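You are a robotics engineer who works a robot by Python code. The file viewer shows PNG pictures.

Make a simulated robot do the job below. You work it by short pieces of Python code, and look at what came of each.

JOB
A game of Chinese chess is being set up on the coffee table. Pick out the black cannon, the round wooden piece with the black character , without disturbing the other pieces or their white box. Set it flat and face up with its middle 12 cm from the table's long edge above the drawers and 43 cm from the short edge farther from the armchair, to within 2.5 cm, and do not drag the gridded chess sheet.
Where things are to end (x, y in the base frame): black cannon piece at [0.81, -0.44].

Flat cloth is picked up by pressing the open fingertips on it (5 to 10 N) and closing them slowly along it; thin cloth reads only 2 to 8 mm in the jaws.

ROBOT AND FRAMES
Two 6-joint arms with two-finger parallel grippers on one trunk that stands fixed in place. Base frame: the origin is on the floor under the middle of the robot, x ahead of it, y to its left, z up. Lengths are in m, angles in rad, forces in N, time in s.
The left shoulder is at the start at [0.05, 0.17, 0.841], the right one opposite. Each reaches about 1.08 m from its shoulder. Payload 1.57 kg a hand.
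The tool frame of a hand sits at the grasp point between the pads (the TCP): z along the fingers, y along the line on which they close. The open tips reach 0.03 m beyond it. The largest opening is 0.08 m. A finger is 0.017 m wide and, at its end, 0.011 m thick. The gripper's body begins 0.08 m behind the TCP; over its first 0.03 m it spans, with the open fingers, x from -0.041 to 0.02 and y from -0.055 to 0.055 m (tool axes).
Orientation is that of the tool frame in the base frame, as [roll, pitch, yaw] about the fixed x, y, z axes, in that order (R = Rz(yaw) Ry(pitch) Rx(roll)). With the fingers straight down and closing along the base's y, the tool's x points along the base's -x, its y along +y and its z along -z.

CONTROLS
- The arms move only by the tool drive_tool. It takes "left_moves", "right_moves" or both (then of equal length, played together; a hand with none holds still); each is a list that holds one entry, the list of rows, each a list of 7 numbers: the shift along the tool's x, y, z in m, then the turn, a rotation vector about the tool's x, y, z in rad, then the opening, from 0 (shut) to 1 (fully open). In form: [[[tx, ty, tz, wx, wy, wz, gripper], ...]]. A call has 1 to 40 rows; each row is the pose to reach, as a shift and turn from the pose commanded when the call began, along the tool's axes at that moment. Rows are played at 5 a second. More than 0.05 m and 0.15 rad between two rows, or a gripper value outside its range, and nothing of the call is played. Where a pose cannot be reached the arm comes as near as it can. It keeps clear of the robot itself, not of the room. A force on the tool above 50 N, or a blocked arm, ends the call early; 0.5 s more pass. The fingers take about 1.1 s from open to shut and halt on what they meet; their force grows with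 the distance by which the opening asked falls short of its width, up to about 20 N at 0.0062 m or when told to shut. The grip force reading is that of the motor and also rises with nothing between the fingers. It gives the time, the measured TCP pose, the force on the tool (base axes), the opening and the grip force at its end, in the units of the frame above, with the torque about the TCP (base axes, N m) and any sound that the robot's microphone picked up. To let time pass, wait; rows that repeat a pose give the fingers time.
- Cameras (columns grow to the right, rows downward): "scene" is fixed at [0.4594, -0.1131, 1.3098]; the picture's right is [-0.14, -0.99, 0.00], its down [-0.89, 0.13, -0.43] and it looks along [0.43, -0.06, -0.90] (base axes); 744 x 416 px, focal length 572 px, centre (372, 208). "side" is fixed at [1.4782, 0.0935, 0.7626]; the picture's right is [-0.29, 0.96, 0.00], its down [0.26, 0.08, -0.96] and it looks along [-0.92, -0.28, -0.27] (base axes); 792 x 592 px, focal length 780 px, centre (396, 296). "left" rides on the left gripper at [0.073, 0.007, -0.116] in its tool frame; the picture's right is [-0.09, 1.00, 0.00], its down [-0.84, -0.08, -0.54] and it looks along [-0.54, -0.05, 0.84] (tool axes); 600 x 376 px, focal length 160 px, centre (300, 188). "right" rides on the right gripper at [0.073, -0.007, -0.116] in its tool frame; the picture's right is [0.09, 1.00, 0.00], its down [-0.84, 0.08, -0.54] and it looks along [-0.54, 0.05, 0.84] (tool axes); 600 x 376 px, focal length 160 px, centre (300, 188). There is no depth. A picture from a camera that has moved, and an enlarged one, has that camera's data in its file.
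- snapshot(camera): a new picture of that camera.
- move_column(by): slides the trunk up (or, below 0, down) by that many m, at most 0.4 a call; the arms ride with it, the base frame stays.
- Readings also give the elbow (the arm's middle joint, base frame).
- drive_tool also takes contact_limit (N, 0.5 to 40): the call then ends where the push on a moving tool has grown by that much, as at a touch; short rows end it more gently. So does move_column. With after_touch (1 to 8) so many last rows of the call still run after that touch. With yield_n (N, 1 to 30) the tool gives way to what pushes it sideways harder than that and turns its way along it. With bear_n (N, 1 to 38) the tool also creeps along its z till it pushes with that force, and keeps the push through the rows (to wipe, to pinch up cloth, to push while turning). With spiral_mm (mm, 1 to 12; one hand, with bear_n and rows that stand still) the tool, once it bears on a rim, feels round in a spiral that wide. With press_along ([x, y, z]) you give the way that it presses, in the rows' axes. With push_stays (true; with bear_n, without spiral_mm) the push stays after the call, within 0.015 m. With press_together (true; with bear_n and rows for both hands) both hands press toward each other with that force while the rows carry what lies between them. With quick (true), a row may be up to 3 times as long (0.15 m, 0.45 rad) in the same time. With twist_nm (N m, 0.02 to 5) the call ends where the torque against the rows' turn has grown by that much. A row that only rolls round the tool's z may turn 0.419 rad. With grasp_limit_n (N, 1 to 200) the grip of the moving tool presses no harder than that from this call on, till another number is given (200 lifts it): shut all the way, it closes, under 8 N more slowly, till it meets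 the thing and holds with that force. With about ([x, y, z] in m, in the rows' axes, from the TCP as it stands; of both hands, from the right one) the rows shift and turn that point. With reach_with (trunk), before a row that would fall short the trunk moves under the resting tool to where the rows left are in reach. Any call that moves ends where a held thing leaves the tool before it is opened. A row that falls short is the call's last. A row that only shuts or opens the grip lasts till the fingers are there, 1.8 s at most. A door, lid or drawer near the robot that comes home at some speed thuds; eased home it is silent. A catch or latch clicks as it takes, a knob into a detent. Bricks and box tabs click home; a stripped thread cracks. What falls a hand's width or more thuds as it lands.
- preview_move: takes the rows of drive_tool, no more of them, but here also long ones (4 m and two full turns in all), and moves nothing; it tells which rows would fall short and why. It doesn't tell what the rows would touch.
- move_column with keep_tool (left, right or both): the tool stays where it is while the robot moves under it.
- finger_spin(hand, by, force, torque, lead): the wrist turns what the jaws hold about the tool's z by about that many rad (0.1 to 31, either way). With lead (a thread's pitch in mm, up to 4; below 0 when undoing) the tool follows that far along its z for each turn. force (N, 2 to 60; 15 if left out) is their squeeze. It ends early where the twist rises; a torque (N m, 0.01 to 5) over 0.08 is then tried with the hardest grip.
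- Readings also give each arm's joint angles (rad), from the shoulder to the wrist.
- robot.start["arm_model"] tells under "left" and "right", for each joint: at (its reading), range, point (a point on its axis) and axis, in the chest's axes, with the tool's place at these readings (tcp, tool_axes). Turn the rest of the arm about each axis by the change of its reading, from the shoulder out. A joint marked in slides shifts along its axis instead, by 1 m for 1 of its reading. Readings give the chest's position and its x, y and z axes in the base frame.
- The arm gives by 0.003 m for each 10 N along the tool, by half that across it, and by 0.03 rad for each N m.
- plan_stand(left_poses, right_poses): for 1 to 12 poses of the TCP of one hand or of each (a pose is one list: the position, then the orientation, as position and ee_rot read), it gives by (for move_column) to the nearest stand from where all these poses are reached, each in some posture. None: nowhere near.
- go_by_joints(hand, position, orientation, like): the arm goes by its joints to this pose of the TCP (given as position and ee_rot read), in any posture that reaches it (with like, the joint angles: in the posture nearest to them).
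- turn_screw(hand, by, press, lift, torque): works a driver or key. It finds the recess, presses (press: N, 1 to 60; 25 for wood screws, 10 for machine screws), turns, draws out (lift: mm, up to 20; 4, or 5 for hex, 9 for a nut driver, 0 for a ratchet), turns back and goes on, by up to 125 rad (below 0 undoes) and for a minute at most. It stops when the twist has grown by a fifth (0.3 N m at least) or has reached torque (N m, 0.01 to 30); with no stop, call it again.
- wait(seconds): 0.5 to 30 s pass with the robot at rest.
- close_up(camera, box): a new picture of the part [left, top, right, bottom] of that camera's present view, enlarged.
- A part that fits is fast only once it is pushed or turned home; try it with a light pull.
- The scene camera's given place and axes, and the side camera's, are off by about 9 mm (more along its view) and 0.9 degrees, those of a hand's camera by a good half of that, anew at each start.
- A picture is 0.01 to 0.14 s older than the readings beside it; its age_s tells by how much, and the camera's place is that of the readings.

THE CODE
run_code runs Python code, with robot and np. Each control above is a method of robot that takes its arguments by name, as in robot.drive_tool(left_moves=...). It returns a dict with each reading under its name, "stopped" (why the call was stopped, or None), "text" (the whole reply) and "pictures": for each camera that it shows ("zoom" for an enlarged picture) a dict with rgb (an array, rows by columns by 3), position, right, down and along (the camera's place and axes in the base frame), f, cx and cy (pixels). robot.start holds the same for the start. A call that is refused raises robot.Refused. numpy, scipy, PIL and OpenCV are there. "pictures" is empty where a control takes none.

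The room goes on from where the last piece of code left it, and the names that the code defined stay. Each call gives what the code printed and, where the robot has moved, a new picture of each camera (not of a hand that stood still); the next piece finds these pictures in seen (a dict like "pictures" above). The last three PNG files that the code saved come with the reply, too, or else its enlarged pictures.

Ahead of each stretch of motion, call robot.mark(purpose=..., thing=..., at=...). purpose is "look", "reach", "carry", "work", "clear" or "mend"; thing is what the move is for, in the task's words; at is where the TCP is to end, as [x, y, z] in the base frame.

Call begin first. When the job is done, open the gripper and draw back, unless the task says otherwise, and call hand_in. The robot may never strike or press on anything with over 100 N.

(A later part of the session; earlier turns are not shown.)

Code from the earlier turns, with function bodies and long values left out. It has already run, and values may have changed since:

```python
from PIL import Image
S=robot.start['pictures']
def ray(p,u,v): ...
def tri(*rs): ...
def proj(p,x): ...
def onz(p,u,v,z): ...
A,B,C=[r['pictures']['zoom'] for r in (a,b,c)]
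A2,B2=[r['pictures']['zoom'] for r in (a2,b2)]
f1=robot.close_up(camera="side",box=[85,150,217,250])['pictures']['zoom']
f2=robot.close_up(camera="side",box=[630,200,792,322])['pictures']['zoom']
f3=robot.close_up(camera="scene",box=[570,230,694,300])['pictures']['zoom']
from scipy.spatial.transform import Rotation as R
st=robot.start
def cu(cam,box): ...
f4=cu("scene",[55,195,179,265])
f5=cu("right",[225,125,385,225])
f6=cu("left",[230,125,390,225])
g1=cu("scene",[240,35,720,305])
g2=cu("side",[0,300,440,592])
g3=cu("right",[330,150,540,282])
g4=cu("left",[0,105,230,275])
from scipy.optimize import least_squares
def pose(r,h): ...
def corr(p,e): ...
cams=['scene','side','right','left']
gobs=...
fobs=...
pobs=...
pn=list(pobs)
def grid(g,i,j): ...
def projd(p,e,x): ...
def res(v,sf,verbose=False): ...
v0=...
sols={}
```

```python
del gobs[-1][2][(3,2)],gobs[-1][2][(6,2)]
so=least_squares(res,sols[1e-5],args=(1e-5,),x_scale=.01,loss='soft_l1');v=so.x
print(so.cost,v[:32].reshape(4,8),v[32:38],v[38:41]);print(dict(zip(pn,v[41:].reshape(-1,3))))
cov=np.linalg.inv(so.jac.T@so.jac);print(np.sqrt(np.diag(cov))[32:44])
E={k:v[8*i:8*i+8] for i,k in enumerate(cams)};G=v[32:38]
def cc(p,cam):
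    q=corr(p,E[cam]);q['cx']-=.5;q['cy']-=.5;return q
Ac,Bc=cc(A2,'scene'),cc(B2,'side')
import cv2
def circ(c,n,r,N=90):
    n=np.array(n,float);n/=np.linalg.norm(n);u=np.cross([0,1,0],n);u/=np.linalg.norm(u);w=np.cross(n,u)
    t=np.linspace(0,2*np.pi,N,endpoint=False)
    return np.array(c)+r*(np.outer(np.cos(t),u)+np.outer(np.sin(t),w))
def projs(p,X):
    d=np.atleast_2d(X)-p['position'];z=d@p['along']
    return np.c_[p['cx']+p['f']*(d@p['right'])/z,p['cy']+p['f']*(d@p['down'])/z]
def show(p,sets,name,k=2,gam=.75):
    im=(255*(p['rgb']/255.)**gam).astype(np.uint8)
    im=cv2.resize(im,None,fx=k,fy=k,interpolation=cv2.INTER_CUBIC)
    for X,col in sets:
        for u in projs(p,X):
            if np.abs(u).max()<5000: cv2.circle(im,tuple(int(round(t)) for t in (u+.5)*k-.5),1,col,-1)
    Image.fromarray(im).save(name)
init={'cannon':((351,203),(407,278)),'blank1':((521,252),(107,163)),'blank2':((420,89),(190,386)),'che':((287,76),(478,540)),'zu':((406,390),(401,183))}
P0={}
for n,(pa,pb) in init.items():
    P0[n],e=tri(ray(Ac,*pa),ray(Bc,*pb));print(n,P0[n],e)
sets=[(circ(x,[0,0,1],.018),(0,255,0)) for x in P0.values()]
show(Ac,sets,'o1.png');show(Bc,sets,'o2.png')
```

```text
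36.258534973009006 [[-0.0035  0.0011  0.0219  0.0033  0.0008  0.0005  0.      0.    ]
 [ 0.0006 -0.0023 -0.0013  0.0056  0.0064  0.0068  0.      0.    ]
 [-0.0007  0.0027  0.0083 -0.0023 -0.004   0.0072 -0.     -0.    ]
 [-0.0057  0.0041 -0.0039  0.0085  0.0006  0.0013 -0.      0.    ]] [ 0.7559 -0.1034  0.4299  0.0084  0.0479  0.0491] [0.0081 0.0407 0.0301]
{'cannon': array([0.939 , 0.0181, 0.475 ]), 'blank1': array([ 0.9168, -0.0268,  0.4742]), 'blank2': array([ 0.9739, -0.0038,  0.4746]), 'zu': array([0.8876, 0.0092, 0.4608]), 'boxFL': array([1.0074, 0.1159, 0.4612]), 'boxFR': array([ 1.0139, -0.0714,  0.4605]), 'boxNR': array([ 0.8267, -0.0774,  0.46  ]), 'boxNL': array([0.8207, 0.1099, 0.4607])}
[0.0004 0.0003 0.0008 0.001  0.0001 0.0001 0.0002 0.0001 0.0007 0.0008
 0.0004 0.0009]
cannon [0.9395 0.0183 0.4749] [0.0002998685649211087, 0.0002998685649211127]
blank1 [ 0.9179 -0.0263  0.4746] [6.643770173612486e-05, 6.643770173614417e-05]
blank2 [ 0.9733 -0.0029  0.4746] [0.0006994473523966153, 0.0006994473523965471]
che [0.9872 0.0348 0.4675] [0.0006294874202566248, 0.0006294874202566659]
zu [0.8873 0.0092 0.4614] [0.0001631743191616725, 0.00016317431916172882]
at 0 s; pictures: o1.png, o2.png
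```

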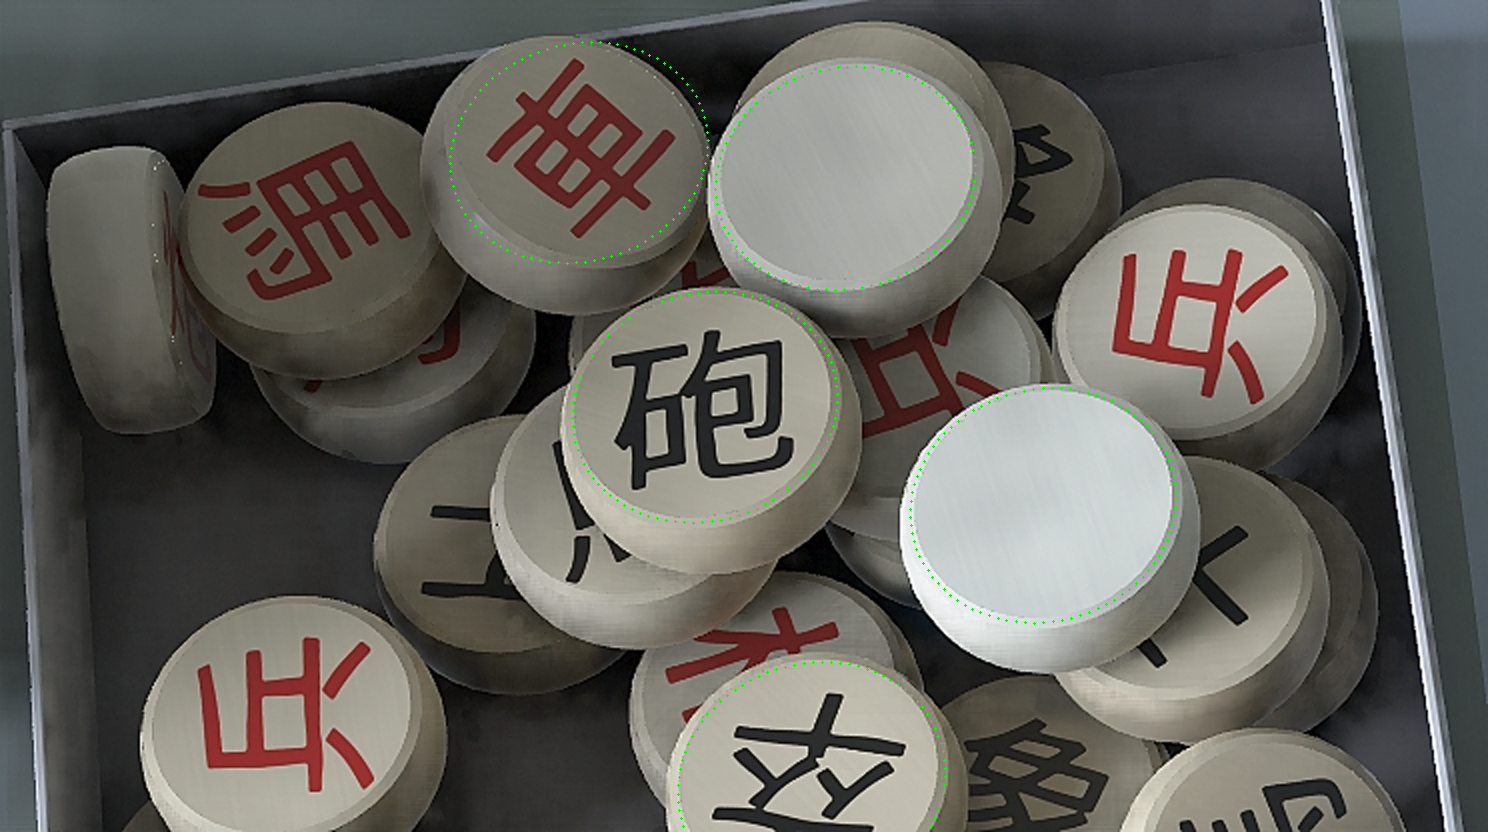

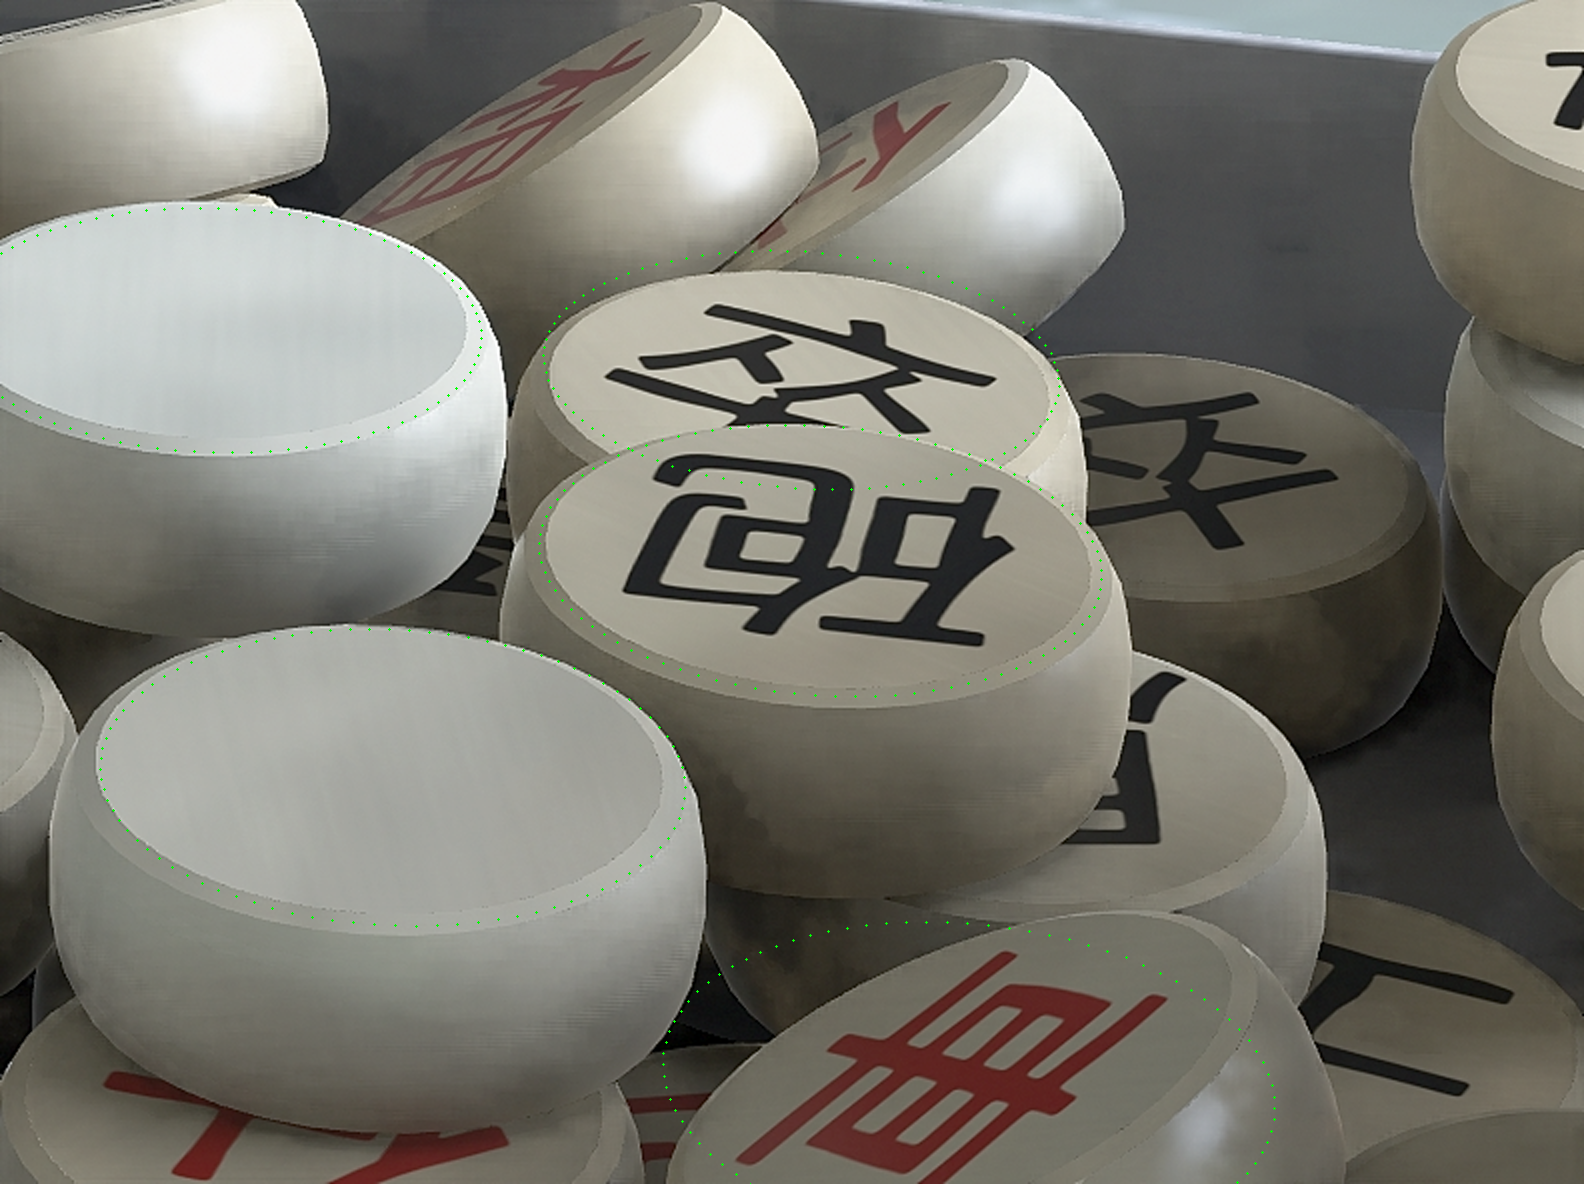

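```python
# outline points of the flat top faces, picked in the 2x pictures
pts={'cannon':([(573,420),(700,519),(836,400),(715,290),(620,503),(790,485)],[(546,545),(1091,572),(830,688),(800,426),(640,647),(1020,655)]),
'blank1':([(914,515),(1172,495),(1035,618),(1050,387)],[(467,325),(230,438),(200,205),(60,416),(390,405)]),
'blank2':([(723,190),(972,165),(835,286),(855,67)],[(96,755),(662,780),(400,913),(365,627),(200,872),(580,878)]),
'che':([(446,130),(555,39),(703,165),(595,252),(500,220),(660,85)],[(1120,913),(1231,990),(1150,1115),(940,960),(760,1068),(684,1170)])}
fit={}
for n,(pa,pb) in pts.items():
    def rr(w):
        c=w[:3];nn=np.array([w[3],w[4],1.]);out=[(w[5]-.0173)*1]
        for p,L in((Ac,pa),(Bc,pb)):
            for u in L:
                o,d=ray(p,*((np.array(u)+.5)/2-.5));x=o+d*((c-o)@nn)/(d@nn);out.append(np.linalg.norm(x-c)-w[5])
        return np.array(out)*1000
    s=least_squares(rr,np.r_[P0[n],0.2*(n=='che'),-.3*(n=='che'),.0173],x_scale=.01)
    nn=np.r_[s.x[3:5],1];fit[n]=(s.x[:3],nn/np.linalg.norm(nn));print(n,s.x,np.abs(s.fun).max())
up=np.array([0,0,1.])
fit['zu']=(P0['zu'],up)
fit['under']=(onz(Ac,632/2,482/2,.4605),up)
fit['bingu']=(onz(Ac,905/2,383/2,.4605),up)
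fit['redu']=(onz(Ac,708/2,335/2,.446),up)
T=.0145
prof=[(0,.0173),(.0007,.0186),(.0035,.0197),(.00725,.0202),(.011,.0197),(.0138,.0186),(.0145,.0173)]
def body(c,n,N=90): return np.vstack([circ(c-n*h,n,r,N) for h,r in prof]+[circ(c,n,r,N) for r in (.005,.01,.014)])
print(fit)
sets=[(np.vstack([circ(c-n*h,n,r) for h,r in (prof[0],prof[3],prof[5])]),col) for (c,n),col in zip(fit.values(),[(0,255,0),(255,0,0),(0,0,255),(255,255,0),(0,255,255),(255,0,255),(255,128,0),(255,255,255)])]
show(Ac,sets,'o1.png');show(Bc,sets,'o2.png')
cl={n:body(*fit[n]) for n in fit}
cen=fit['cannon'][0]-[0,0,T/2]
def boxd(X,lo,hi):
    d=np.maximum(lo-X,X-hi);return (np.linalg.norm(np.maximum(d,0),axis=1)+np.minimum(d.max(1),0)).min()
rad=np.arctan2(cen[1]+.1705,cen[0]-.0497)
def ori(th,tilt):
    # closing axis heading th, fingertips leaning outward along the arm by tilt
    R0=R.from_euler('z',th-np.pi/2).as_matrix()@np.diag([-1.,1,-1])
    return R.from_rotvec(-tilt*np.array([-np.sin(rad),np.cos(rad),0])).as_matrix()@R0
def clear(Rm,tip,gap):
    o={}
    for n,X in cl.items():
        Y=(X-tip)@Rm
        o[n]=min(boxd(Y,np.array([-.0085,gap/2,-.08]),np.array([.0085,gap/2+.011,0])),boxd(Y,np.array([-.0085,-gap/2-.011,-.08]),np.array([.0085,-gap/2,0])))
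    return o
for th in list(range(20,60,5))+list(range(85,120,5)):
    Rm=ori(np.radians(th),np.radians(6));best=None
    for ox in np.arange(-.005,.0051,.001):
      for oy in (-.001,0,.001):
        for gap in (.043,.044,.045,.046,.047,.048):
            tip=cen+Rm@[ox,oy,.003];o=clear(Rm,tip,gap);m=min(o.values())
            if best is None or m>best[0]:best=(m,ox,oy,gap,{k:round(x*1000,1) for k,x in o.items()})
    print(th,np.array(best[:4]),best[4])
```

```text
cannon [ 0.9395  0.0183  0.4752 -0.0088 -0.0105  0.0177] 0.5166008770621545
blank1 [ 0.918  -0.0266  0.4752 -0.0034 -0.0301  0.0175] 0.28130640243759913
blank2 [ 0.9733 -0.0035  0.475  -0.004   0.0014  0.0174] 0.42918011677767903
che [ 0.9878  0.0348  0.4681 -0.0221 -0.4831  0.0175] 0.9961383050917163
{'cannon': (array([0.9395, 0.0183, 0.4752]), array([-0.0088, -0.0105,  0.9999])), 'blank1': (array([ 0.918 , -0.0266,  0.4752]), array([-0.0034, -0.0301,  0.9995])), 'blank2': (array([ 0.9733, -0.0035,  0.475 ]), array([-0.004 ,  0.0014,  1.    ])), 'che': (array([0.9878, 0.0348, 0.4681]), array([-0.0199, -0.4349,  0.9002])), 'zu': (array([0.8873, 0.0092, 0.4614]), array([0., 0., 1.])), 'under': (array([0.9372, 0.0311, 0.4605]), array([0., 0., 1.])), 'bingu': (array([ 0.9475, -0.0073,  0.4605]), array([0., 0., 1.])), 'redu': (array([0.9676, 0.0217, 0.446 ]), array([0., 0., 1.]))}
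20 [0.0013 0.     0.     0.043 ] {'cannon': np.float64(1.3), 'blank1': np.float64(6.0), 'blank2': np.float64(3.3), 'che': np.float64(1.5), 'zu': np.float64(1.8), 'under': np.float64(5.8), 'bingu': np.float64(8.8), 'redu': np.float64(21.1)}
25 [ 0.0015 -0.001   0.      0.044 ] {'cannon': np.float64(1.8), 'blank1': np.float64(2.4), 'blank2': np.float64(4.3), 'che': np.float64(1.5), 'zu': np.float64(1.5), 'under': np.float64(7.0), 'bingu': np.float64(6.9), 'redu': np.float64(21.0)}
30 [0.0013 0.001  0.     0.043 ] {'cannon': np.float64(1.3), 'blank1': np.float64(2.0), 'blank2': np.float64(8.2), 'che': np.float64(1.9), 'zu': np.float64(1.4), 'under': np.float64(6.3), 'bingu': np.float64(6.2), 'redu': np.float64(20.9)}
35 [0.0011 0.003  0.     0.043 ] {'cannon': np.float64(1.3), 'blank1': np.float64(1.3), 'blank2': np.float64(12.2), 'che': np.float64(1.8), 'zu': np.float64(1.1), 'under': np.float64(6.2), 'bingu': np.float64(6.1), 'redu': np.float64(20.9)}
40 [0.001 0.005 0.001 0.044] {'cannon': np.float64(1.0), 'blank1': np.float64(1.2), 'blank2': np.float64(16.4), 'che': np.float64(1.4), 'zu': np.float64(1.2), 'under': np.float64(6.0), 'bingu': np.float64(5.9), 'redu': np.float64(21.0)}
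45 [0.0002 0.005  0.001  0.043 ] {'cannon': np.float64(0.5), 'blank1': np.float64(0.2), 'blank2': np.float64(18.2), 'che': np.float64(3.3), 'zu': np.float64(2.7), 'under': np.float64(5.8), 'bingu': np.float64(4.5), 'redu': np.float64(20.9)}
50 [-0.0011  0.005   0.001   0.043 ] {'cannon': np.float64(0.5), 'blank1': np.float64(-1.1), 'blank2': np.float64(20.2), 'che': np.float64(5.1), 'zu': np.float64(4.4), 'under': np.float64(5.5), 'bingu': np.float64(3.8), 'redu': np.float64(20.9)}
55 [-0.0016  0.005   0.001   0.043 ] {'cannon': np.float64(0.4), 'blank1': np.float64(-1.6), 'blank2': np.float64(22.0), 'che': np.float64(7.5), 'zu': np.float64(6.6), 'under': np.float64(5.2), 'bingu': np.float64(3.2), 'redu': np.float64(20.9)}
85 [ 0.0004 -0.005   0.001   0.043 ] {'cannon': np.float64(0.4), 'blank1': np.float64(0.5), 'blank2': np.float64(1.8), 'che': np.float64(13.2), 'zu': np.float64(29.5), 'under': np.float64(4.8), 'bingu': np.float64(3.2), 'redu': np.float64(21.5)}
90 [ 0.0009 -0.004   0.001   0.044 ] {'cannon': np.float64(0.9), 'blank1': np.float64(0.9), 'blank2': np.float64(1.0), 'che': np.float64(16.2), 'zu': np.float64(30.4), 'under': np.float64(4.5), 'bingu': np.float64(3.3), 'redu': np.float64(22.1)}
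95 [ 0.001 -0.002  0.     0.043] {'cannon': np.float64(1.2), 'blank1': np.float64(1.1), 'blank2': np.float64(1.0), 'che': np.float64(19.9), 'zu': np.float64(30.6), 'under': np.float64(4.1), 'bingu': np.float64(3.5), 'redu': np.float64(22.5)}
100 [0.0009 0.001  0.001  0.044 ] {'cannon': np.float64(0.9), 'blank1': np.float64(0.9), 'blank2': np.float64(1.7), 'che': np.float64(25.0), 'zu': np.float64(29.6), 'under': np.float64(3.6), 'bingu': np.float64(3.4), 'redu': np.float64(22.6)}
105 [0.0012 0.003  0.     0.043 ] {'cannon': np.float64(1.2), 'blank1': np.float64(1.2), 'blank2': np.float64(1.2), 'che': np.float64(28.4), 'zu': np.float64(25.9), 'under': np.float64(3.1), 'bingu': np.float64(3.5), 'redu': np.float64(22.6)}
110 [0.0005 0.005  0.001  0.044 ] {'cannon': np.float64(0.9), 'blank1': np.float64(1.9), 'blank2': np.float64(0.5), 'che': np.float64(32.7), 'zu': np.float64(22.3), 'under': np.float64(2.9), 'bingu': np.float64(3.5), 'redu': np.float64(22.4)}
115 [-0.0018  0.005  -0.001   0.043 ] {'cannon': np.float64(0.3), 'blank1': np.float64(4.6), 'blank2': np.float64(-1.8), 'che': np.float64(32.9), 'zu': np.float64(19.6), 'under': np.float64(2.7), 'bingu': np.float64(3.6), 'redu': np.float64(22.1)}
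at 0 s; pictures: o1.png, o2.png
```

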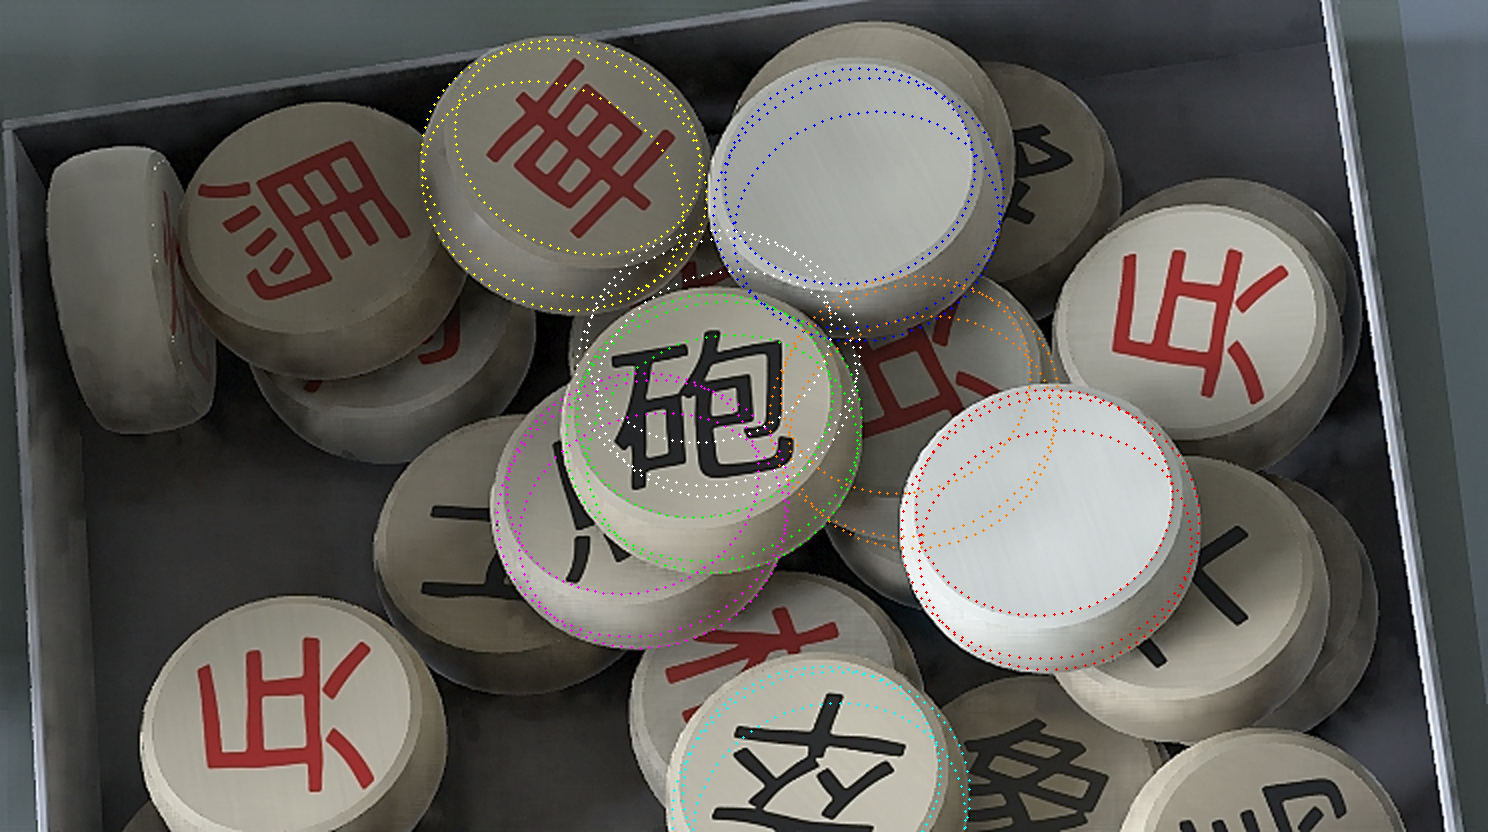

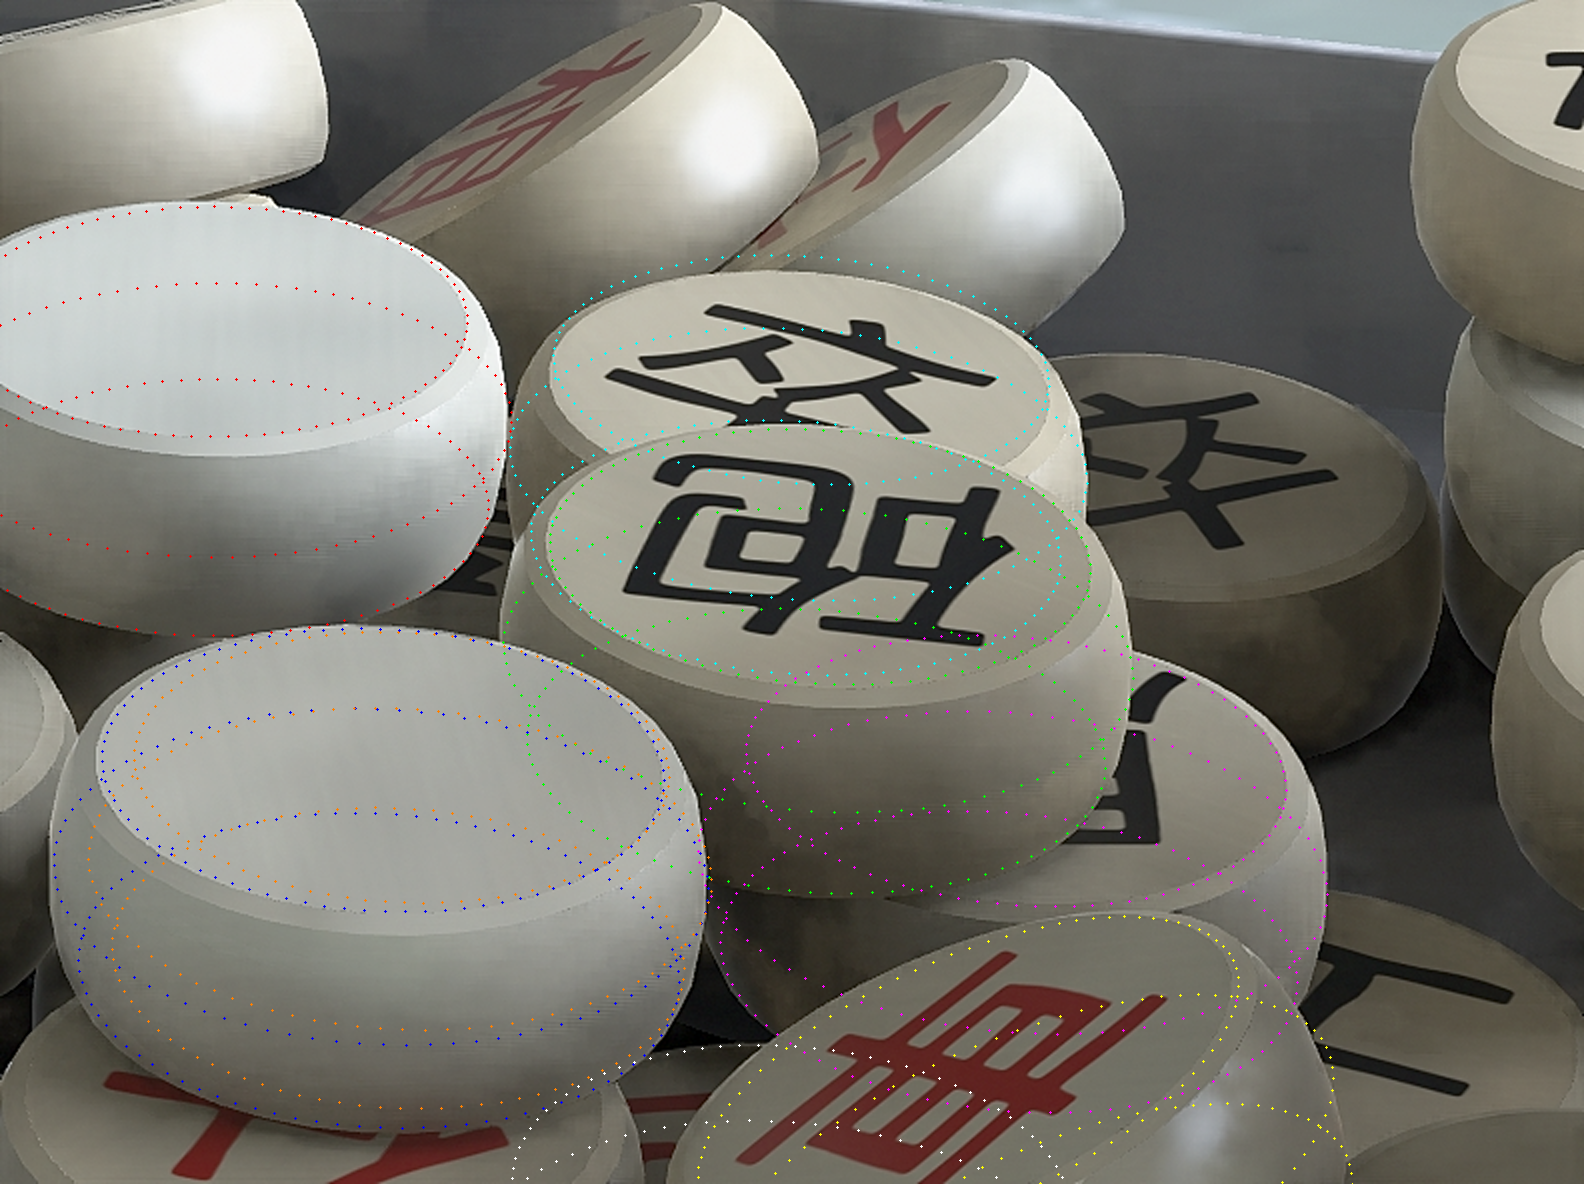

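```python
Sc={k:cc(S[k],k) for k in cams}
print('table edge',onz(Sc['scene'],100,356,.43),onz(Sc['scene'],560,291,.43),'corner R',onz(Sc['right'],81,135,.43),'cornerL',onz(Sc['scene'],20,26,.43),onz(Sc['scene'],8,110,.43))
print('lid',tri(ray(Sc['scene'],87,336),ray(Sc['left'],369,83)))
print('bin',onz(Sc['left'],330,174,.43),onz(Sc['left'],330,209,.57),onz(Sc['scene'],128,195,.57),onz(Sc['side'],740,354,.57))
print('bottle',onz(Sc['scene'],690,122,.43))
best=[]
for th in np.arange(92,108,1.):
    Rm=ori(np.radians(th),np.radians(6.5))
    for ox in np.arange(-.004,.0041,.00025):
        tip=cen+Rm@[ox,0,.0035];o=clear(Rm,tip,.0445);best.append((min(o.values()),th,ox,o))
for th in np.arange(92,108,2.):
    b_=max([x for x in best if x[1]==th],key=lambda x:x[0]);print(np.array(b_[:3]),{k:round(float(x)*1000,1) for k,x in b_[3].items()})
Rg=ori(np.radians(99),np.radians(6.5));tipg=cen+Rg@[0,0,.0035];Pg=tipg-Rg[:,2]*.03
print(Pg,R.from_matrix(Rg).as_euler('xyz'))
def row(P0_,R0_,P,Rm,g): return list(map(float,np.r_[R0_.T@(P-P0_),R.from_matrix(R0_.T@Rm).as_rotvec(),g]))
Pr,Rr=pose(st,'right');Pl,Rl=pose(st,'left')
for z in (.62,.59,.56,.52):
    P=Pg.copy();P[2]=z
    print(z,robot.preview_move(right_moves=[[row(Pr,Rr,P,Rg,.55)]],left_moves=[[row(Pl,Rl,np.array([.61,.1692,z-.0014]),Rl,1)]])['text'])
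print(robot.plan_stand(right_poses=[list(map(float,np.r_[Pg,R.from_matrix(Rg).as_euler('xyz')]))])['text'])
```

```text
table edge [0.6934 0.2632 0.43  ] [ 0.6932 -0.4408  0.43  ] corner R [ 0.6942 -0.8606  0.43  ] cornerL [1.3696 0.4587 0.43  ] [1.167 0.456 0.43 ]
lid (array([0.7265, 0.2832, 0.4305]), [0.0009259555157074213, 0.0009259555157074877])
bin [0.8879 0.2208 0.43  ] [0.867  0.1978 0.57  ] [0.8797 0.177  0.57  ] [0.8815 0.187  0.57  ]
bottle [ 0.9657 -0.7621  0.43  ]
[ 0.0006 92.     -0.0035] {'cannon': 2.0, 'blank1': 0.6, 'blank2': 0.7, 'che': 17.3, 'zu': 31.0, 'under': 3.9, 'bingu': 2.8, 'redu': 21.8}
[ 0.0007 94.     -0.0025] {'cannon': 2.0, 'blank1': 0.7, 'blank2': 0.9, 'che': 19.0, 'zu': 30.8, 'under': 3.7, 'bingu': 2.8, 'redu': 22.2}
[ 0.0008 96.     -0.0015] {'cannon': 2.0, 'blank1': 0.8, 'blank2': 1.0, 'che': 20.7, 'zu': 30.7, 'under': 3.5, 'bingu': 2.8, 'redu': 22.6}
[ 0.0009 98.     -0.0005] {'cannon': 2.0, 'blank1': 0.9, 'blank2': 1.1, 'che': 22.5, 'zu': 30.6, 'under': 3.3, 'bingu': 2.9, 'redu': 22.5}
[  0.0009 100.       0.0003] {'cannon': 2.0, 'blank1': 1.1, 'blank2': 0.9, 'che': 24.0, 'zu': 30.7, 'under': 3.1, 'bingu': 2.9, 'redu': 22.4}
[  0.001  102.       0.0013] {'cannon': 2.0, 'blank1': 1.1, 'blank2': 1.0, 'che': 25.7, 'zu': 29.0, 'under': 2.9, 'bingu': 2.9, 'redu': 22.3}
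[  0.001  104.       0.0023] {'cannon': 2.0, 'blank1': 1.2, 'blank2': 1.0, 'che': 27.4, 'zu': 27.2, 'under': 2.7, 'bingu': 3.0, 'redu': 22.3}
[  0.0011 106.       0.0035] {'cannon': 2.0, 'blank1': 1.1, 'blank2': 1.2, 'che': 29.4, 'zu': 25.2, 'under': 2.4, 'bingu': 2.9, 'redu': 22.4}
[0.9366 0.0176 0.4943] [ 3.1357  0.1133 -2.9848]
0.62 right hand would fall short: row 1 (row 1: joint 2, 3 at its end (1 is at the shoulder); short by 0.012 m and 0.0 rad; no clear posture reaches the last pose from here; with reach_with the robot looks for a place from which the rows are in reach)
0.59 left hand would fall short: row 1 (row 1: the arm can't take that pose from this posture; short by 0.171 m and 0.0 rad; no clear posture reaches the last pose from here; with reach_with the robot looks for a place from which the rows are in reach)
right hand would fall short: row 1 (row 1: the arm can't take that pose from this posture; short by 0.5 m and 0.175 rad; no clear posture reaches the last pose from here; with reach_with the robot looks for a place from which the rows are in reach)
0.56 left hand would fall short: row 1 (row 1: the arm can't take that pose from this posture; short by 0.186 m and 0.0 rad; no clear posture reaches the last pose from here; with reach_with the robot looks for a place from which the rows are in reach)
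right hand would fall short: row 1 (row 1: the arm can't take that pose from this posture; short by 0.537 m and 0.175 rad; no clear posture reaches the last pose from here; with reach_with the robot looks for a place from which the rows are in reach)
0.52 left hand would fall short: row 1 (row 1: the arm can't take that pose from this posture; short by 0.206 m and 0.0 rad; the last pose is in reach with the trunk moved by -0.1 m; with reach_with the robot looks for a place from which the rows are in reach)
right hand would fall short: row 1 (row 1: the arm can't take that pose from this posture; short by 0.555 m and 0.192 rad; no clear posture reaches the last pose from here; with reach_with the robot looks for a place from which the rows are in reach)
by: None
at 0 s; pictures: scene, side
```

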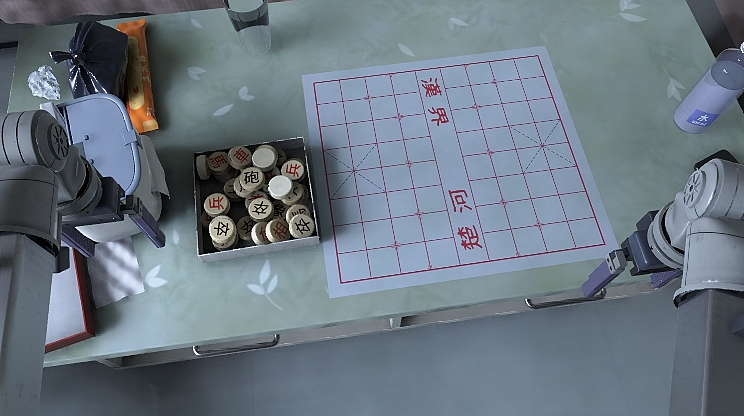

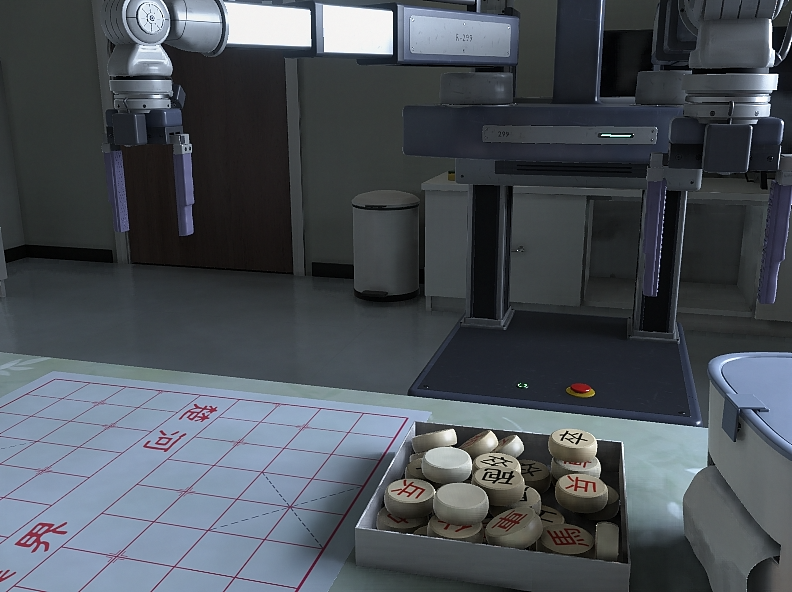

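```python
for tl in (9,10,11,12,14):
    Rg=ori(np.radians(102),np.radians(tl));tipg=cen+Rg@[0.001,0,.0035];Pg=tipg-Rg[:,2]*.03
    P=Pg.copy();P[2]=.6189+.22*(1-np.cos(np.radians(tl)))
    print(tl,robot.preview_move(right_moves=[[row(Pr,Rr,P,Rg,.55)]])['text'],robot.plan_stand(right_poses=[list(map(float,np.r_[Pg,R.from_matrix(Rg).as_euler('xyz')]))])['text'])
for dz in (-.005,-.01,-.02,-.03,-.05,-.1):
    print(dz,robot.preview_move(right_moves=[[row(Pr,Rr,P+[0,0,dz],Rg,.55)]])['text'])
    print('   ',robot.preview_move(right_moves=[[row(Pr,Rr,Pr+[0,0,dz],Rr,.55)]])['text'])
```

```text
9 every row is in reach by: None
10 every row is in reach by: None
11 every row is in reach by: None
12 every row is in reach by: None
14 every row is in reach by: None
-0.005 right hand would fall short: row 1 (row 1: the arm can't take that pose from this posture; short by 0.173 m and 0.105 rad; no clear posture reaches the last pose from here; with reach_with the robot looks for a place from which the rows are in reach)
    right hand would fall short: row 1 (row 1: the arm can't take that pose from this posture; short by 0.005 m and 0.0 rad; no clear posture reaches the last pose from here; with reach_with the robot looks for a place from which the rows are in reach)
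-0.01 right hand would fall short: row 1 (row 1: the arm can't take that pose from this posture; short by 0.36 m and 0.209 rad; no clear posture reaches the last pose from here; with reach_with the robot looks for a place from which the rows are in reach)
    right hand would fall short: row 1 (row 1: the arm can't take that pose from this posture; short by 0.01 m and 0.0 rad; no clear posture reaches the last pose from here; with reach_with the robot looks for a place from which the rows are in reach)
-0.02 right hand would fall short: row 1 (row 1: the arm can't take that pose from this posture; short by 0.45 m and 0.262 rad; no clear posture reaches the last pose from here; with reach_with the robot looks for a place from which the rows are in reach)
    right hand would fall short: row 1 (row 1: the arm can't take that pose from this posture; short by 0.02 m and 0.0 rad; no clear posture reaches the last pose from here; with reach_with the robot looks for a place from which the rows are in reach)
-0.03 right hand would fall short: row 1 (row 1: the arm can't take that pose from this posture; short by 0.474 m and 0.262 rad; no clear posture reaches the last pose from here; with reach_with the robot looks for a place from which the rows are in reach)
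    right hand would fall short: row 1 (row 1: the arm can't take that pose from this posture; short by 0.029 m and 0.0 rad; no clear posture reaches the last pose from here; with reach_with the robot looks for a place from which the rows are in reach)
-0.05 right hand would fall short: row 1 (row 1: the arm can't take that pose from this posture; short by 0.522 m and 0.297 rad; the last pose is in reach with the trunk moved by -0.05 m; with reach_with the robot looks for a place from which the rows are in reach)
    right hand would fall short: row 1 (row 1: the arm can't take that pose from this posture; short by 0.049 m and 0.0 rad; the last pose is in reach with the trunk moved by -0.05 m; with reach_with the robot looks for a place from which the rows are in reach)
-0.1 right hand would fall short: row 1 (row 1: the arm can't take that pose from this posture; short by 0.551 m and 0.314 rad; the last pose is in reach with the trunk moved by -0.1 m; with reach_with the robot looks for a place from which the rows are in reach)
    right hand would fall short: row 1 (row 1: the arm can't take that pose from this posture; short by 0.099 m and 0.0 rad; the last pose is in reach with the trunk moved by -0.1 m; with reach_with the robot looks for a place from which the rows are in reach)
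at 0 s; pictures: scene, side
```

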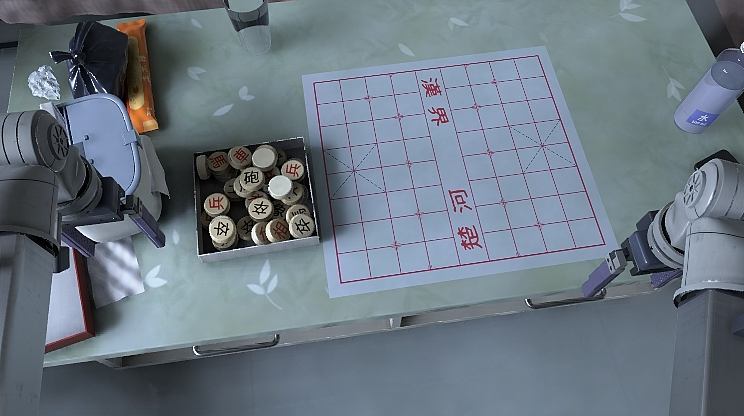

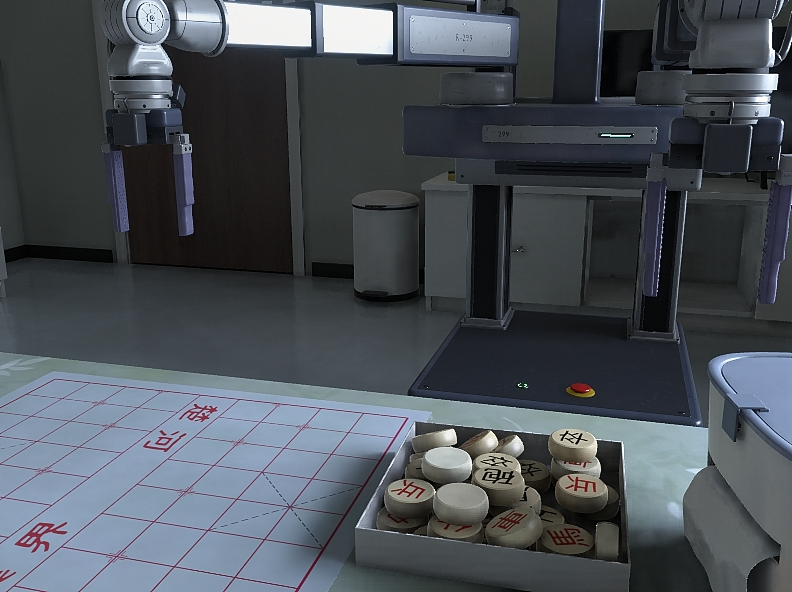

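```python
for tl in (7,7.5,8,8.5):
    Rg=ori(np.radians(102),np.radians(tl));tipg=cen+Rg@[0.001,0,.0035];Pg=tipg-Rg[:,2]*.03
    P=Pg.copy();P[2]=.6189+.22*(1-np.cos(np.radians(tl)))
    print(tl,robot.preview_move(right_moves=[[row(Pr,Rr,P,Rg,.55)]])['text'])
def sweep(Rm,tip,gap):
    os_=[clear(Rm,tip+[0,0,dz],gap) for dz in np.arange(0,.012,.001)]
    return {k:round(float(min(o[k] for o in os_))*1000,1) for k in os_[0]}
Rg=ori(np.radians(102),np.radians(9))
for ox in np.arange(0,.0026,.0005):
    print(ox,sweep(Rg,cen+Rg@[ox,0.0005,.0035],.045))
from scipy.spatial.transform import Slerp
def path(P0_,R0_,P1,R1,g0,g1,n):
    sl=Slerp([0,1],R.from_matrix([R0_,R1]));rows=[]
    for i in range(1,n+1):
        t=i/n;s=t*t*(3-2*t);Rm=sl(s).as_matrix();P=P0_+(P1-P0_)*s
        P[2]=P0_[2]+.22*(Rm[2,2]-R0_[2,2])
        rows.append(row(P0_,R0_,P,Rm,g0+(g1-g0)*s))
    return rows,P
tipg=cen+Rg@[.0013,0.0005,.0035];Pg=tipg-Rg[:,2]*.03
rr_,Pend=path(Pr,Rr,Pg,Rg,1,.045/.0803,18)
rl_,Plend=path(Pl,Rl,np.array([.61,.1692,0]),Rl,1,1,18)
print(Pg,Pend,robot.preview_move(right_moves=[rr_],left_moves=[rl_])['text'])
```

```text
7 right hand would fall short: row 1 (row 1: joint 2, 3 at its end (1 is at the shoulder); short by 0.008 m and 0.0 rad; no clear posture reaches the last pose from here; with reach_with the robot looks for a place from which the rows are in reach)
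7.5 right hand would fall short: row 1 (row 1: joint 2, 3 at its end (1 is at the shoulder); short by 0.004 m and 0.0 rad; no clear posture reaches the last pose from here; with reach_with the robot looks for a place from which the rows are in reach)
8 every row is in reach
8.5 every row is in reach
0.0 {'cannon': 1.9, 'blank1': 2.3, 'blank2': -0.5, 'che': 24.7, 'zu': 30.5, 'under': 2.7, 'bingu': 2.7, 'redu': 22.3}
0.0005 {'cannon': 1.9, 'blank1': 1.8, 'blank2': -0.0, 'che': 25.2, 'zu': 30.1, 'under': 2.6, 'bingu': 2.7, 'redu': 22.4}
0.001 {'cannon': 1.9, 'blank1': 1.3, 'blank2': 0.3, 'che': 25.6, 'zu': 29.6, 'under': 2.5, 'bingu': 2.7, 'redu': 22.5}
0.0015 {'cannon': 1.9, 'blank1': 0.9, 'blank2': 0.8, 'che': 26.1, 'zu': 29.2, 'under': 2.4, 'bingu': 2.5, 'redu': 22.6}
0.002 {'cannon': 1.9, 'blank1': 0.5, 'blank2': 1.3, 'che': 26.5, 'zu': 28.7, 'under': 2.4, 'bingu': 2.4, 'redu': 22.7}
0.0025 {'cannon': 1.9, 'blank1': 0.0, 'blank2': 1.8, 'che': 27.0, 'zu': 28.3, 'under': 2.3, 'bingu': 2.3, 'redu': 22.8}
[0.9341 0.0176 0.4939] [0.9341 0.0176 0.6216] right hand would fall short: row 9, 10, 11, 12, 13, 14, 15, 16, 17 (row 9: the arm can't take that pose from this posture; short by 0.046 m and 0.017 rad; no clear posture reaches the last pose from here; with reach_with the robot looks for a place from which the rows are in reach)
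at 0 s; pictures: scene, side
```

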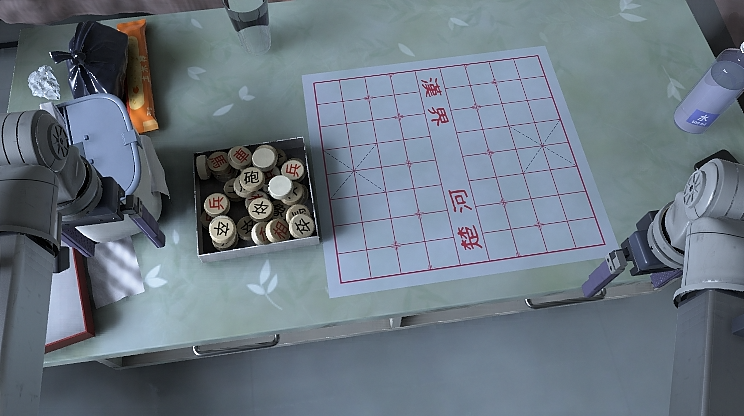

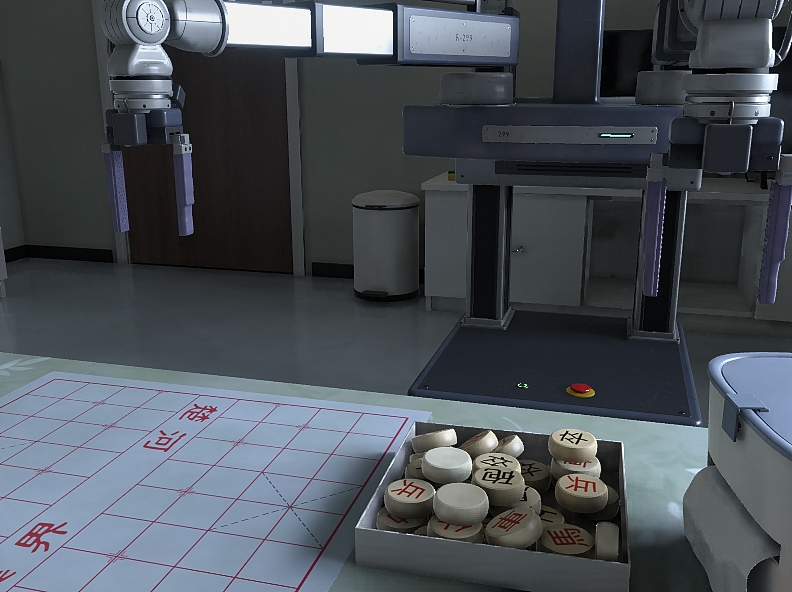

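```python
for dz in (-.003,-.002,-.0015,-.001,-.0005,0,.0005,.001,.0015,.002,.003):
    rows=np.array(rr_);s=np.linalg.norm(rows[:,:2],axis=1);rows[:,2]-=dz*s/s[-1]
    print(dz,robot.preview_move(right_moves=[rows.tolist()],left_moves=[rl_])['text'][:150],'||',robot.preview_move(right_moves=[rows.tolist()])['text'][:100])
print(np.array(rr_))
```

```text
-0.003 every row is in reach || every row is in reach
-0.002 every row is in reach || every row is in reach
-0.0015 every row is in reach || every row is in reach
-0.001 every row is in reach || every row is in reach
-0.0005 every row is in reach || every row is in reach
0 right hand would fall short: row 9, 10, 11, 12, 13, 14, 15, 16, 17 (row 9: the arm can't take that pose from this posture; short by 0.046 m and 0.017  || right hand would fall short: row 9, 10, 11, 12, 13, 14, 15, 16, 17 (row 9: the arm can't take that p
0.0005 right hand would fall short: row 8, 9, 10, 11, 12, 13, 14, 15, 16, 17, 18 (row 8: the arm can't take that pose from this posture; short by 0.034 m and || right hand would fall short: row 8, 9, 10, 11, 12, 13, 14, 15, 16, 17, 18 (row 8: the arm can't take
0.001 right hand would fall short: row 7, 8, 9, 10, 11, 12, 13, 14, 15, 16, 17, 18 (row 7: the arm can't take that pose from this posture; short by 0.011 m  || right hand would fall short: row 7, 8, 9, 10, 11, 12, 13, 14, 15, 16, 17, 18 (row 7: the arm can't t
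0.0015 right hand would fall short: row 7, 8, 9, 10, 11, 12, 13, 14, 15, 16, 17, 18 (row 7: the arm can't take that pose from this posture; short by 0.021 m  || right hand would fall short: row 7, 8, 9, 10, 11, 12, 13, 14, 15, 16, 17, 18 (row 7: the arm can't t
0.002 right hand would fall short: row 7, 8, 9, 10, 11, 12, 13, 14, 15, 16, 17, 18 (row 7: the arm can't take that pose from this posture; short by 0.043 m  || right hand would fall short: row 7, 8, 9, 10, 11, 12, 13, 14, 15, 16, 17, 18 (row 7: the arm can't t
0.003 right hand would fall short: row 6, 7, 8, 9, 10, 11, 12, 13, 14, 15, 16, 17, 18 (row 6: the arm can't take that pose from this posture; short by 0.02  || right hand would fall short: row 6, 7, 8, 9, 10, 11, 12, 13, 14, 15, 16, 17, 18 (row 6: the arm can'
[[-0.0026  0.0042 -0.     -0.0002 -0.0014 -0.0019  0.9961]
 [-0.0098  0.0163 -0.     -0.0007 -0.0053 -0.0071  0.9849]
 [-0.0213  0.0353 -0.0001 -0.0014 -0.0115 -0.0154  0.9674]
 [-0.0362  0.0601 -0.0002 -0.0024 -0.0197 -0.0263  0.9445]
 [-0.0542  0.0899 -0.0003 -0.0036 -0.0294 -0.0393  0.9171]
 [-0.0745  0.1236 -0.0004 -0.0049 -0.0404 -0.054   0.886 ]
 [-0.0965  0.1602 -0.0006 -0.0064 -0.0524 -0.07    0.8523]
 [-0.1198  0.1987 -0.0009 -0.0079 -0.065  -0.0868  0.8167]
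 [-0.1436  0.2383 -0.0012 -0.0095 -0.0779 -0.1041  0.7802]
 [-0.1674  0.2778 -0.0015 -0.0111 -0.0908 -0.1214  0.7437]
 [-0.1907  0.3164 -0.0018 -0.0126 -0.1034 -0.1382  0.7081]
 [-0.2128  0.353  -0.0022 -0.0141 -0.1154 -0.1542  0.6744]
 [-0.233   0.3867 -0.0026 -0.0154 -0.1264 -0.1689  0.6433]
 [-0.251   0.4164 -0.0029 -0.0166 -0.1361 -0.1819  0.6159]
 [-0.2659  0.4413 -0.0032 -0.0176 -0.1442 -0.1928  0.593 ]
 [-0.2774  0.4602 -0.0034 -0.0184 -0.1504 -0.2011  0.5755]
 [-0.2847  0.4723 -0.0036 -0.0189 -0.1544 -0.2063  0.5643]
 [-0.2872  0.4766 -0.0037 -0.019  -0.1558 -0.2082  0.5604]]
at 0 s; pictures: scene, side
```

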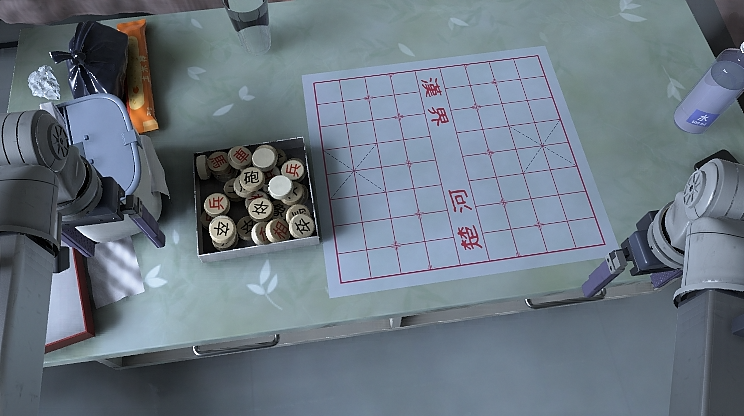

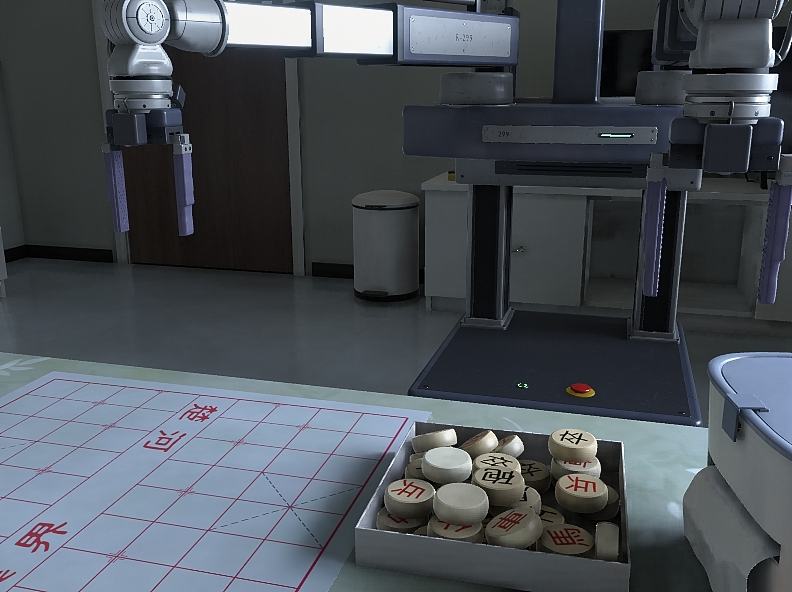

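```python
def slope(rows,dz):
    rows=np.array(rows);s=np.linalg.norm(rows[:,:2],axis=1);rows[:,2]-=dz*s/s[-1];return rows.tolist()
for dz in (-.0035,-.004,-.0045,-.005,-.006,-.007,-.008):
    print(dz,robot.preview_move(right_moves=[slope(rr_,dz)])['text'][:100])
for dz in (-.003,-.002,-.001,.001,.002,.003):
    print(dz,robot.preview_move(left_moves=[slope(rl_,dz)])['text'][:60],'|',robot.preview_move(right_moves=[[[0,0,-dz,0,0,0,1]]])['text'][:120])
```

```text
-0.0035 every row is in reach
-0.004 every row is in reach
-0.0045 right hand would fall short: row 18 (row 18: joint 2, 3 at its end (1 is at the shoulder); short by 
-0.005 right hand would fall short: row 17, 18 (row 17: joint 2 at its end (1 is at the shoulder); short by
-0.006 right hand would fall short: row 15, 16, 17, 18 (row 15: the arm is stretched; short by 0.029 m and 
-0.007 right hand would fall short: row 13, 14, 15, 16, 17, 18 (row 13: the arm can't take that pose from t
-0.008 right hand would fall short: row 12, 13, 14, 15, 16, 17, 18 (row 12: the arm can't take that pose fr
-0.003 every row is in reach | every row is in reach
-0.002 every row is in reach | every row is in reach
-0.001 every row is in reach | every row is in reach
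0.001 every row is in reach | every row is in reach
0.002 left hand would fall short: row 14, 15, 16, 17, 18 (row 14:  | every row is in reach
0.003 left hand would fall short: row 13, 14, 15, 16, 17, 18 (row  | right hand would fall short: row 1 (row 1: the arm can't take that pose from this posture; short by 0.003 m and 0.0 rad;
at 0 s; pictures: scene, side
```

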